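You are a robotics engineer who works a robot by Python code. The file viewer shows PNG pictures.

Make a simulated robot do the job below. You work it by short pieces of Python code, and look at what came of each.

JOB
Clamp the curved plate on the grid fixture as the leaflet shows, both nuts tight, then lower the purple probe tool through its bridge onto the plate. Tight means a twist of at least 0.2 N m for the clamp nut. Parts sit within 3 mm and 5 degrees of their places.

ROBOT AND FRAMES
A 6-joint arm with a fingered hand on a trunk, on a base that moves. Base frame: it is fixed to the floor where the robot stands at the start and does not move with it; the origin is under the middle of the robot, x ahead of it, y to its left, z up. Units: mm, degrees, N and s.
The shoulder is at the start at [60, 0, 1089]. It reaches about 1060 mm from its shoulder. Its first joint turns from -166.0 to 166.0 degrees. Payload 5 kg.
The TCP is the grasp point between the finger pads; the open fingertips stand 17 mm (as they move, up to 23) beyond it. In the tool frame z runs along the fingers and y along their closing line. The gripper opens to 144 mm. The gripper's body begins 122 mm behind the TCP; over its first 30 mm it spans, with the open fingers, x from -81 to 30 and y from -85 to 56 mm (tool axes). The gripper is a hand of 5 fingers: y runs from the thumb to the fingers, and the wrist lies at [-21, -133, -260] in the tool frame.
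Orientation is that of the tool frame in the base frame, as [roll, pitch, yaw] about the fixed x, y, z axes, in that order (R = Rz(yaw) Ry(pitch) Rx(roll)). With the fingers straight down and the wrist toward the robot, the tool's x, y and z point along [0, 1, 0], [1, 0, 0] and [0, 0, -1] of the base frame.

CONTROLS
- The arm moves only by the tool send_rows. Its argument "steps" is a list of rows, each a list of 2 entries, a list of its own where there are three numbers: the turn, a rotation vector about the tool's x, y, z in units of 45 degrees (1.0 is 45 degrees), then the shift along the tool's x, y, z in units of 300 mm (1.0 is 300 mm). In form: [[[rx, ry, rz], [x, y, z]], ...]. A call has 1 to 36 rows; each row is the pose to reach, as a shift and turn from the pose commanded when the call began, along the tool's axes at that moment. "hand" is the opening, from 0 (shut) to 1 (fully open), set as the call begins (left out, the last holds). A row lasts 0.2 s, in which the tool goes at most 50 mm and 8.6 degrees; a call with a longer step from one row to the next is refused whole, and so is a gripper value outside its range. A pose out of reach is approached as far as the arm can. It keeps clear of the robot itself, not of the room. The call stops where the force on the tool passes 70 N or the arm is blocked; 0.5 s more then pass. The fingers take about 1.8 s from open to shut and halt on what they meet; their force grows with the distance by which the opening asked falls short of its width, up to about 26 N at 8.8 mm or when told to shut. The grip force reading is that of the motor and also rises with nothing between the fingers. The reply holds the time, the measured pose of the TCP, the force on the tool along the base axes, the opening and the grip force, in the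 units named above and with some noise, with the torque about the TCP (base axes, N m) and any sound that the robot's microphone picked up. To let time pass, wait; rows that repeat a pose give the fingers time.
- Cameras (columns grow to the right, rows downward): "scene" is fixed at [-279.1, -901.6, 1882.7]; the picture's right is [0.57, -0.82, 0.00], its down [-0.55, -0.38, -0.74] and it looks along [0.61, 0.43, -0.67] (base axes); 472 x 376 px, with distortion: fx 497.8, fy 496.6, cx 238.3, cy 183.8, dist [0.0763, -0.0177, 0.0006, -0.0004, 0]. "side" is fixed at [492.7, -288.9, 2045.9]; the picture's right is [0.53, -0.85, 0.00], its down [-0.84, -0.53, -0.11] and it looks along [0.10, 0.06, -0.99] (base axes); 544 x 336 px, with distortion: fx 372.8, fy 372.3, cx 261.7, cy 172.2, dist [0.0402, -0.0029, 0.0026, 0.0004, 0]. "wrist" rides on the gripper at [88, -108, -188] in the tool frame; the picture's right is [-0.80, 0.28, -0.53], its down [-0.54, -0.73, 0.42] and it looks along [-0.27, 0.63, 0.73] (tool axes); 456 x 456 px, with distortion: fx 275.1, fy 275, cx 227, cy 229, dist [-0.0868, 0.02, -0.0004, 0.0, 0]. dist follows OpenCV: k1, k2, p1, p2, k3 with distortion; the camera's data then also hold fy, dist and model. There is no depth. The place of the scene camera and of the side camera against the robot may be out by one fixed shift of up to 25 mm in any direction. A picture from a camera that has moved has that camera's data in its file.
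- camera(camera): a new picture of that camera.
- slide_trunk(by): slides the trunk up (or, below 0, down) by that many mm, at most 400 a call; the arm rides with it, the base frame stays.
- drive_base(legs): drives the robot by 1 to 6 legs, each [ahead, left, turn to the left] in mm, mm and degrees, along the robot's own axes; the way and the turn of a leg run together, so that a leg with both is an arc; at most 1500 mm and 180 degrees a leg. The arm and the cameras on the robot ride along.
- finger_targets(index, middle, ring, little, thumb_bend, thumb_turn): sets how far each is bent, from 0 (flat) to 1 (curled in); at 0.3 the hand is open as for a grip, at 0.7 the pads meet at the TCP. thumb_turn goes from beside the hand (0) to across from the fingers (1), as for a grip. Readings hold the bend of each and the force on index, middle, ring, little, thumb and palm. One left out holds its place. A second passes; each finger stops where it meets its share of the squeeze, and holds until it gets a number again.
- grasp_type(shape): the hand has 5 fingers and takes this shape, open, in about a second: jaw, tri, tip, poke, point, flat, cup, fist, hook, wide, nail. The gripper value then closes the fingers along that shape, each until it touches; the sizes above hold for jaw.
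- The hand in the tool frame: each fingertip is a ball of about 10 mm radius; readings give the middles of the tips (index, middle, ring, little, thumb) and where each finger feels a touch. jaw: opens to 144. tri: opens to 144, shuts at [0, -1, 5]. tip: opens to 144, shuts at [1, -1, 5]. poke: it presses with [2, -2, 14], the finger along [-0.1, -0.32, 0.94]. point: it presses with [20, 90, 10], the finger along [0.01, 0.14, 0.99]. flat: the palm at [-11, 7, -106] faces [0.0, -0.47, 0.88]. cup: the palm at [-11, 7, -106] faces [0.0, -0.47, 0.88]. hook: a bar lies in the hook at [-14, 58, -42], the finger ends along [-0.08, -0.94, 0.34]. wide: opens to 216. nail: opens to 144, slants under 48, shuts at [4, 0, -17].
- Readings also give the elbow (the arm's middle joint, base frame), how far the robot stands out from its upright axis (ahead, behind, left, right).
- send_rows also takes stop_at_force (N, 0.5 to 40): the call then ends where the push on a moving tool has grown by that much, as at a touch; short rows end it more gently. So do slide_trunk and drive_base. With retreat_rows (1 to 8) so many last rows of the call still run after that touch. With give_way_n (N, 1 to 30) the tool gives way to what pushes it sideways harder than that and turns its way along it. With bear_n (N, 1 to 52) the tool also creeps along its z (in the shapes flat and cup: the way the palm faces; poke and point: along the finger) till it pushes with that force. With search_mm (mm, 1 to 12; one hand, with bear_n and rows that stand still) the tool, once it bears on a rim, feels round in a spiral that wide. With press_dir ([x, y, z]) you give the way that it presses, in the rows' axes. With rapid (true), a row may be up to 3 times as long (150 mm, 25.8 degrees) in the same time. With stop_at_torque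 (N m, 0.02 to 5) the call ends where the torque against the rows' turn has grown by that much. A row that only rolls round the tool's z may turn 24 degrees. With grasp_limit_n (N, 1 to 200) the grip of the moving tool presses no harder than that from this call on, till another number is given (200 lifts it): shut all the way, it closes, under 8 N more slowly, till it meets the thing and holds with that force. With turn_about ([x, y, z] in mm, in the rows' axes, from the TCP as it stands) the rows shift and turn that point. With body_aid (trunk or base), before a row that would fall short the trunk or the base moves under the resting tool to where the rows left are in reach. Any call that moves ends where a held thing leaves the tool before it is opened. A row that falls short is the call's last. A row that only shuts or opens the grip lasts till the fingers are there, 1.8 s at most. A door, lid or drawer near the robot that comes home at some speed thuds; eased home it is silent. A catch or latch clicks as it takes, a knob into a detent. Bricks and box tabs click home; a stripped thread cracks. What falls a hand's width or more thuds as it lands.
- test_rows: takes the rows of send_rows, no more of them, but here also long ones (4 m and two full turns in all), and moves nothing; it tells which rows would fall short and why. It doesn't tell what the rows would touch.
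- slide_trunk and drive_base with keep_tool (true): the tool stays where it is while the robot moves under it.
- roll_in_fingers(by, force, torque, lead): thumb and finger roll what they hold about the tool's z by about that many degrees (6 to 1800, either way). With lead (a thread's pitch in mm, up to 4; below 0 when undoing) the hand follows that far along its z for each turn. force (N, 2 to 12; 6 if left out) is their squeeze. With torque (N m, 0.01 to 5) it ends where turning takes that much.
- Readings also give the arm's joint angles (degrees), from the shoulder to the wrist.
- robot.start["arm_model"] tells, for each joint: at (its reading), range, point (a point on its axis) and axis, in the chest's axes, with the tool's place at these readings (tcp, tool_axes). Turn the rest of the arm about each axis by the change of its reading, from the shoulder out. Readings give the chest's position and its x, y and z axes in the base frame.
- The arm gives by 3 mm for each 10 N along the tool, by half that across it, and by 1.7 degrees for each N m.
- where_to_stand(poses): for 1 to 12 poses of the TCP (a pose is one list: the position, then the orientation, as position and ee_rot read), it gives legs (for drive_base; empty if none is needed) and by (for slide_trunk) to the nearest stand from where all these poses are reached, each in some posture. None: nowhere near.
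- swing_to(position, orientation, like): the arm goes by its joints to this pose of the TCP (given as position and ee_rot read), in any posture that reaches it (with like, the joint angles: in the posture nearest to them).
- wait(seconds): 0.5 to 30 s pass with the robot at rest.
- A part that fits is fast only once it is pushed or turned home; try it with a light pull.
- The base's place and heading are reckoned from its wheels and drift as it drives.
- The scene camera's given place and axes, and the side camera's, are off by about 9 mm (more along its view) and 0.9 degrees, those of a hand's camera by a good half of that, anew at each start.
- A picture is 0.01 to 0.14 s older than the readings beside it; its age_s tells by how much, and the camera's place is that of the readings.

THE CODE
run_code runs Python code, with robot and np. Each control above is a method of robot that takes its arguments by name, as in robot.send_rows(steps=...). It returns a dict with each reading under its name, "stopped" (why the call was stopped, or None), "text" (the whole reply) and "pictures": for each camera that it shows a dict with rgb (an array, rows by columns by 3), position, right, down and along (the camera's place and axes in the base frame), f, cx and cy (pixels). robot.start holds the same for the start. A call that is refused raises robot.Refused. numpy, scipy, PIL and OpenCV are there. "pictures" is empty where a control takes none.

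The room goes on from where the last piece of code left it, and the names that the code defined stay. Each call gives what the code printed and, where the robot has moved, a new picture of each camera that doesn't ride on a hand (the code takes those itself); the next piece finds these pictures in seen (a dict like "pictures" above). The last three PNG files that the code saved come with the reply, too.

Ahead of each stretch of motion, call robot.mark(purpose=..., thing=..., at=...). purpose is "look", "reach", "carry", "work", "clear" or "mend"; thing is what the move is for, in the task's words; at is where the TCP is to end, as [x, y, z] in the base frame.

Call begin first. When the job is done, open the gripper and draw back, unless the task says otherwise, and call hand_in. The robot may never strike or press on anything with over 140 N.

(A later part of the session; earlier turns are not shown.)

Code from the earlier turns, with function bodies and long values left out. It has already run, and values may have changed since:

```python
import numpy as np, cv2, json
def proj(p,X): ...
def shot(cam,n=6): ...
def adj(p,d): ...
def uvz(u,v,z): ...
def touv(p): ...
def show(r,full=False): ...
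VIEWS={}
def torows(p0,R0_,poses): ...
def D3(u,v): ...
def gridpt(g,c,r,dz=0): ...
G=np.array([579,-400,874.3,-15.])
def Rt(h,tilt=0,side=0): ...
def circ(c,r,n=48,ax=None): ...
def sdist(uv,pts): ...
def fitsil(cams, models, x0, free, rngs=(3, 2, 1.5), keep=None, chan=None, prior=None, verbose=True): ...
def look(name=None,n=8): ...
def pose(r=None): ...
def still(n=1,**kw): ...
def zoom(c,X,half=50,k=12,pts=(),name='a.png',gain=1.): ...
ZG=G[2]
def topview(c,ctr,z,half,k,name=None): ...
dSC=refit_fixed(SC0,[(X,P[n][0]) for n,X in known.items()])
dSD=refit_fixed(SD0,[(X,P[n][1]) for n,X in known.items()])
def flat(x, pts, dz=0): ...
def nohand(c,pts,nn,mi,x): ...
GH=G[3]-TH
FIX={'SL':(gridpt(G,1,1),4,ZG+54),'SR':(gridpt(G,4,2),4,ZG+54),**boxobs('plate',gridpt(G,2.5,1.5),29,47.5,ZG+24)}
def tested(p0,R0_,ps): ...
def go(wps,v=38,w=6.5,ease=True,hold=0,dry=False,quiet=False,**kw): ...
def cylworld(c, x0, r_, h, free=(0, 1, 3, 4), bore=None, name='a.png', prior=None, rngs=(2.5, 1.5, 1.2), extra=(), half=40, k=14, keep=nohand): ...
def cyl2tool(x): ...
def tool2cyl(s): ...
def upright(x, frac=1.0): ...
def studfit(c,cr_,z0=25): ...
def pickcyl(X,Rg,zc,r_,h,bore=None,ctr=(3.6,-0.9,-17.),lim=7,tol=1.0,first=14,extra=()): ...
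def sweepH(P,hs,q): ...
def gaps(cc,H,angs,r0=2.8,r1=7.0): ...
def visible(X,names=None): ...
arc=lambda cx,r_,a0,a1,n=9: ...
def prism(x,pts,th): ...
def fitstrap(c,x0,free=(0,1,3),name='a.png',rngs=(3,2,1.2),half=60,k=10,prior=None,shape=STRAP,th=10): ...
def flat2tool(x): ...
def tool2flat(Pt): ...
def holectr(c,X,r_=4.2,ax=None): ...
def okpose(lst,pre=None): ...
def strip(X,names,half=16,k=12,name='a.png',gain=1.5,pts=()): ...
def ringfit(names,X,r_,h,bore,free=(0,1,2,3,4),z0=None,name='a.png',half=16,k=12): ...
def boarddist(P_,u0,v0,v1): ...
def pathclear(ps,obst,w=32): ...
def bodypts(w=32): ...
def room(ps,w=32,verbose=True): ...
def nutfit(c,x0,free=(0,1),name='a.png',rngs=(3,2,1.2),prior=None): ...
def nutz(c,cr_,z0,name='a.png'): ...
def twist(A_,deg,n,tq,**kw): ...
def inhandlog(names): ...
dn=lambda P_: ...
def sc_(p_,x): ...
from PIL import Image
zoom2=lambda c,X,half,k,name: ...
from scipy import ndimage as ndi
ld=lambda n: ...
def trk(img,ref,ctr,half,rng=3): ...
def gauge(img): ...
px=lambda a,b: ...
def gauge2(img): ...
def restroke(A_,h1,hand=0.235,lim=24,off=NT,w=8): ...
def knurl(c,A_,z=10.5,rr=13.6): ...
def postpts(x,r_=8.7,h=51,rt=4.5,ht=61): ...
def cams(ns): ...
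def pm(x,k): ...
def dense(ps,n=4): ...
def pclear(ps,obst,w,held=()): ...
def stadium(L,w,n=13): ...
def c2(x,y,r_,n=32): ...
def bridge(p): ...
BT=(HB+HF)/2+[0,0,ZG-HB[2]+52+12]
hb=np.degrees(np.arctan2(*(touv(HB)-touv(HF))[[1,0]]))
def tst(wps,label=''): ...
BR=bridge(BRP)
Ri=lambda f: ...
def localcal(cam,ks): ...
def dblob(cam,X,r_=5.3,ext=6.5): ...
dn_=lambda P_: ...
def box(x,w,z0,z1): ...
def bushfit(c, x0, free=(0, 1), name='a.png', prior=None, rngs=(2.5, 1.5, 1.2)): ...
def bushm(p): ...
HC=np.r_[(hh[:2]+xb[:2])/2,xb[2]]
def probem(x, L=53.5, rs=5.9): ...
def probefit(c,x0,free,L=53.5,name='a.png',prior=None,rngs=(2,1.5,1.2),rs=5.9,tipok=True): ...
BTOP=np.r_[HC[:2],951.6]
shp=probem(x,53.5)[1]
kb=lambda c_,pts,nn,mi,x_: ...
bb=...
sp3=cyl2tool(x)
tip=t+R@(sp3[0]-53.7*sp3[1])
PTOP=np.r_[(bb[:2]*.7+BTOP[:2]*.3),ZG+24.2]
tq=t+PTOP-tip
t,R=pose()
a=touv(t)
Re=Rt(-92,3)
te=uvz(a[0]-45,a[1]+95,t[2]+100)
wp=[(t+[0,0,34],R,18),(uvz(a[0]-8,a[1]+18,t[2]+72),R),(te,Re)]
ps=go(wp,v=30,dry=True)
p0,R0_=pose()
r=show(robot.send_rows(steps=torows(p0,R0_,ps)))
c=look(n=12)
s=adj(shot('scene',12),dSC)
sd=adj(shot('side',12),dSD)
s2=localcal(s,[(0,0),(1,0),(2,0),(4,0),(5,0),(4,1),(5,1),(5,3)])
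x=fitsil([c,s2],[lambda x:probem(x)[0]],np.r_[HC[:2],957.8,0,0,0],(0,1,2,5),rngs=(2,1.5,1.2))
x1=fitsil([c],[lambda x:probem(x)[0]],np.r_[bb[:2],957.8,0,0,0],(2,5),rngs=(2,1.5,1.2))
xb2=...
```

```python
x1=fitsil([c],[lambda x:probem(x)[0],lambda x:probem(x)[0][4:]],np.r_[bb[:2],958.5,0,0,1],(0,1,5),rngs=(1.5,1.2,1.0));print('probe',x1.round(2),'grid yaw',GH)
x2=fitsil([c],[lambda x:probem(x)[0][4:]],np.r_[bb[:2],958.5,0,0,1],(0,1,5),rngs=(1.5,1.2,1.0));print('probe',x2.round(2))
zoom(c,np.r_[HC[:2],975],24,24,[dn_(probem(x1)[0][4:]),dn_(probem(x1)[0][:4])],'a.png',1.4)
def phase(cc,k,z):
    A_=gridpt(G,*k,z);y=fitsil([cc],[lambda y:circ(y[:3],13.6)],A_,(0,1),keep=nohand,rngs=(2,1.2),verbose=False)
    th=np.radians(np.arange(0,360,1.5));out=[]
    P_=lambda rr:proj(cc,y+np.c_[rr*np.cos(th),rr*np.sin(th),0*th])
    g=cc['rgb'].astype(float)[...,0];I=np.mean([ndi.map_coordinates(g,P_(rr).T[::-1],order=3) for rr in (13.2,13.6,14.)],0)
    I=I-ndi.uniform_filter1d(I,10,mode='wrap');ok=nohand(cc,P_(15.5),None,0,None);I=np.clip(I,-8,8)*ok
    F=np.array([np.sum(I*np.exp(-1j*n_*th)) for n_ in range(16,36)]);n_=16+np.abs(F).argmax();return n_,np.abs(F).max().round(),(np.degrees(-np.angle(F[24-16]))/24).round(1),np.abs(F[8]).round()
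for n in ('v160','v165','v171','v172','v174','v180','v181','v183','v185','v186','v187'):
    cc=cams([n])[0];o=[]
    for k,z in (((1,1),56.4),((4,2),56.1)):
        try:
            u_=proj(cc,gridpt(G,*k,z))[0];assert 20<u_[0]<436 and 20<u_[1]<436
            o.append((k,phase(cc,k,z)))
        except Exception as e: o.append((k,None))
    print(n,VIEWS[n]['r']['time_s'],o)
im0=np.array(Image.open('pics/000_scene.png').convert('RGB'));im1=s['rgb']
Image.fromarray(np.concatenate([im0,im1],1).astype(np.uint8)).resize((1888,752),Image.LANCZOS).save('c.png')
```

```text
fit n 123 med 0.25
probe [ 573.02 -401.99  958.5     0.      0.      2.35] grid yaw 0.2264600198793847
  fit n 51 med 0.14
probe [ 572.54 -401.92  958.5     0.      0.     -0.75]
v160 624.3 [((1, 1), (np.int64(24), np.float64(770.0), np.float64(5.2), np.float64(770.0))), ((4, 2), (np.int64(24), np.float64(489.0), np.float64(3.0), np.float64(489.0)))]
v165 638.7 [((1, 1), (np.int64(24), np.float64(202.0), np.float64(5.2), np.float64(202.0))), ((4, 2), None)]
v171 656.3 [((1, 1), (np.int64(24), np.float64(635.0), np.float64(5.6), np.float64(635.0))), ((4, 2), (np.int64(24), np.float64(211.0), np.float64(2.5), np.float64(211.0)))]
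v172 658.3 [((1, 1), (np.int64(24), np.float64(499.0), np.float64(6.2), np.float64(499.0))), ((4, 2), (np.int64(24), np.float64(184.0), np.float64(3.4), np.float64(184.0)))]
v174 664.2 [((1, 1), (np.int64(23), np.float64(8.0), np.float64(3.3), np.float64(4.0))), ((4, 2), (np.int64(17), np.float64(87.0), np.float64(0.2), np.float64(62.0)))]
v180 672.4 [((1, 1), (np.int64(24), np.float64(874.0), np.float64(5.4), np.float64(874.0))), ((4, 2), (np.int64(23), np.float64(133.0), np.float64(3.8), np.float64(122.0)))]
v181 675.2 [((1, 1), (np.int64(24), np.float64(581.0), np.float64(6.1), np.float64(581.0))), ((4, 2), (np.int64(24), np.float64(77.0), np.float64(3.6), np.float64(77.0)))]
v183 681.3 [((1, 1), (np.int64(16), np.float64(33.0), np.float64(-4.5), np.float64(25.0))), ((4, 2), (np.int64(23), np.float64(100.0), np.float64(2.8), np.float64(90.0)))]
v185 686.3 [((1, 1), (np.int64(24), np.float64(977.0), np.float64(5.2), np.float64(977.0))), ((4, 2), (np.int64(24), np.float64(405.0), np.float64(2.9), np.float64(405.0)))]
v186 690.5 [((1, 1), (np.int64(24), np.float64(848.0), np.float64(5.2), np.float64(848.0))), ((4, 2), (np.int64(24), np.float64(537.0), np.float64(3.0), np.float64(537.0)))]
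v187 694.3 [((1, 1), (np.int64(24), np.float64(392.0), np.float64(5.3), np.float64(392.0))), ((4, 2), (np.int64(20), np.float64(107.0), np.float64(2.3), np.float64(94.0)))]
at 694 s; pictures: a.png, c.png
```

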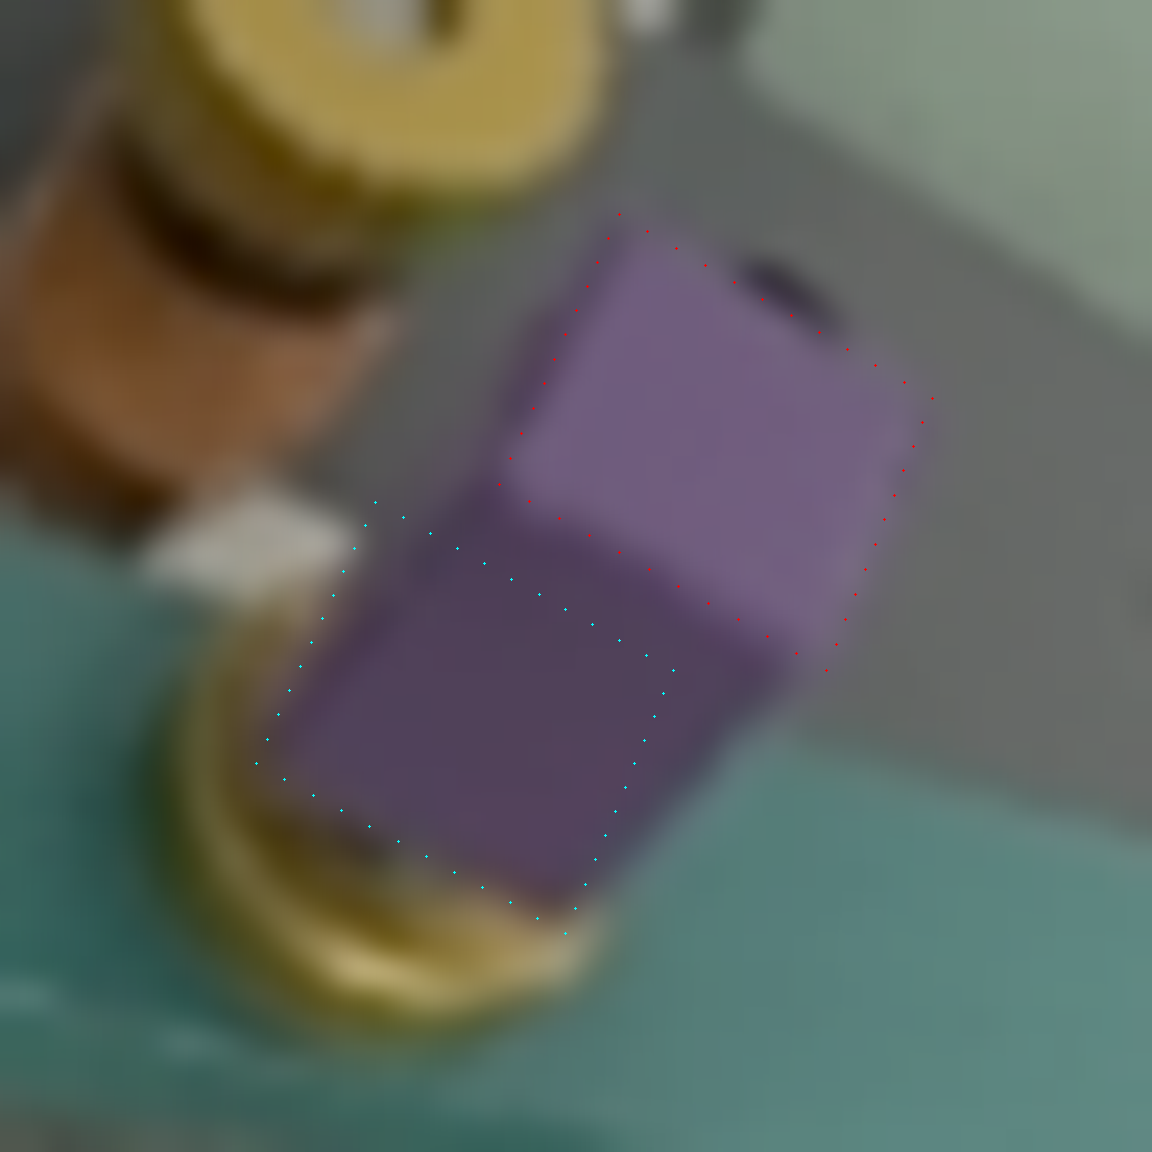

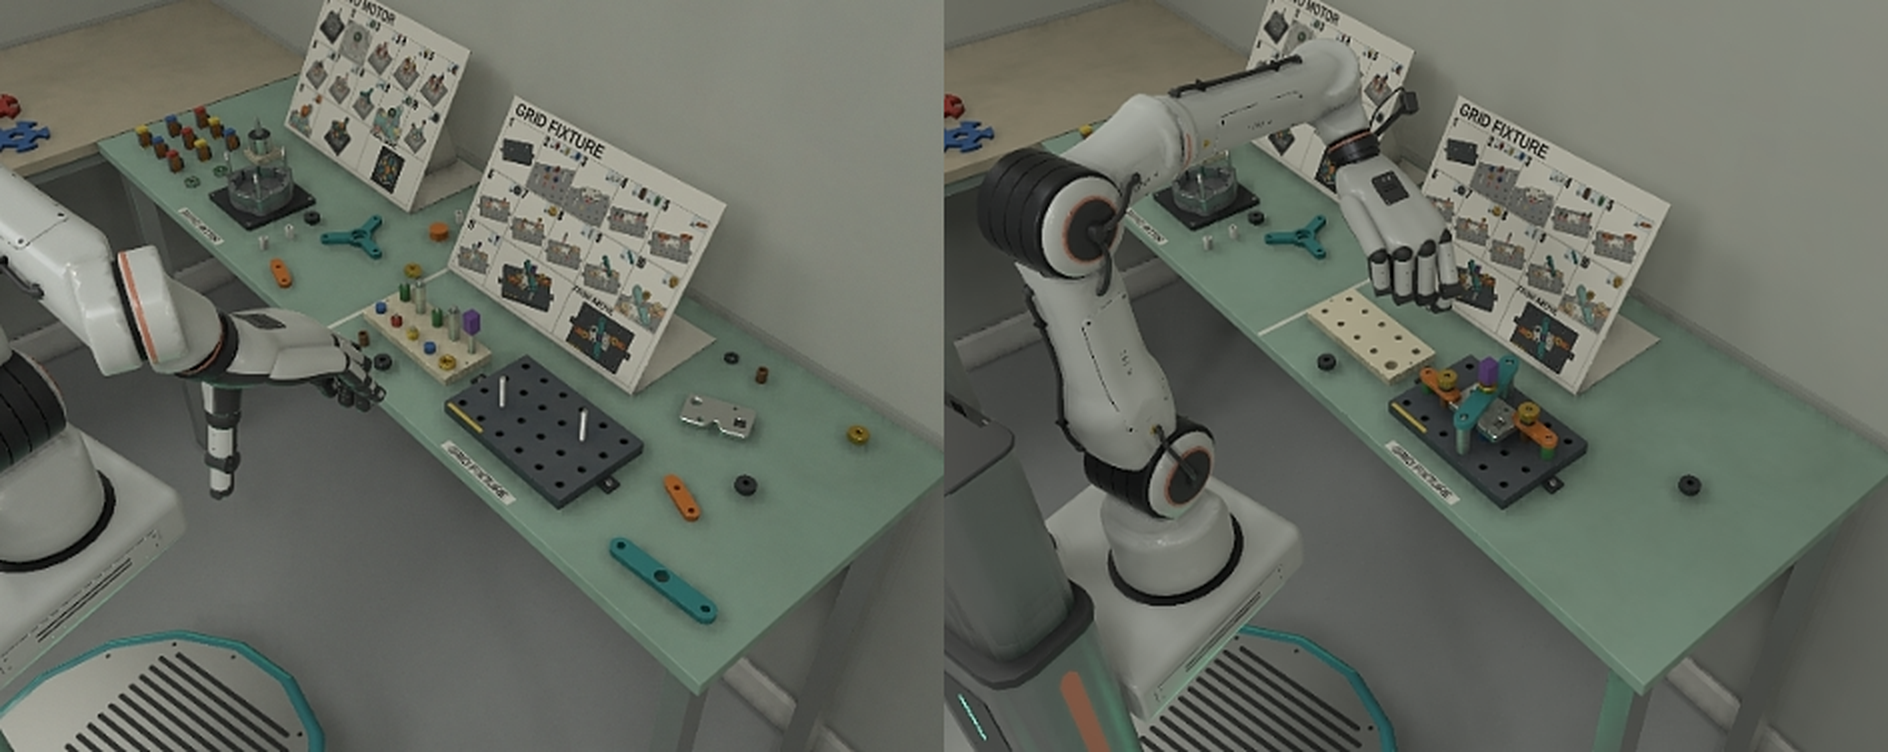

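Request:
hand_in()

```text
Handed in.
```

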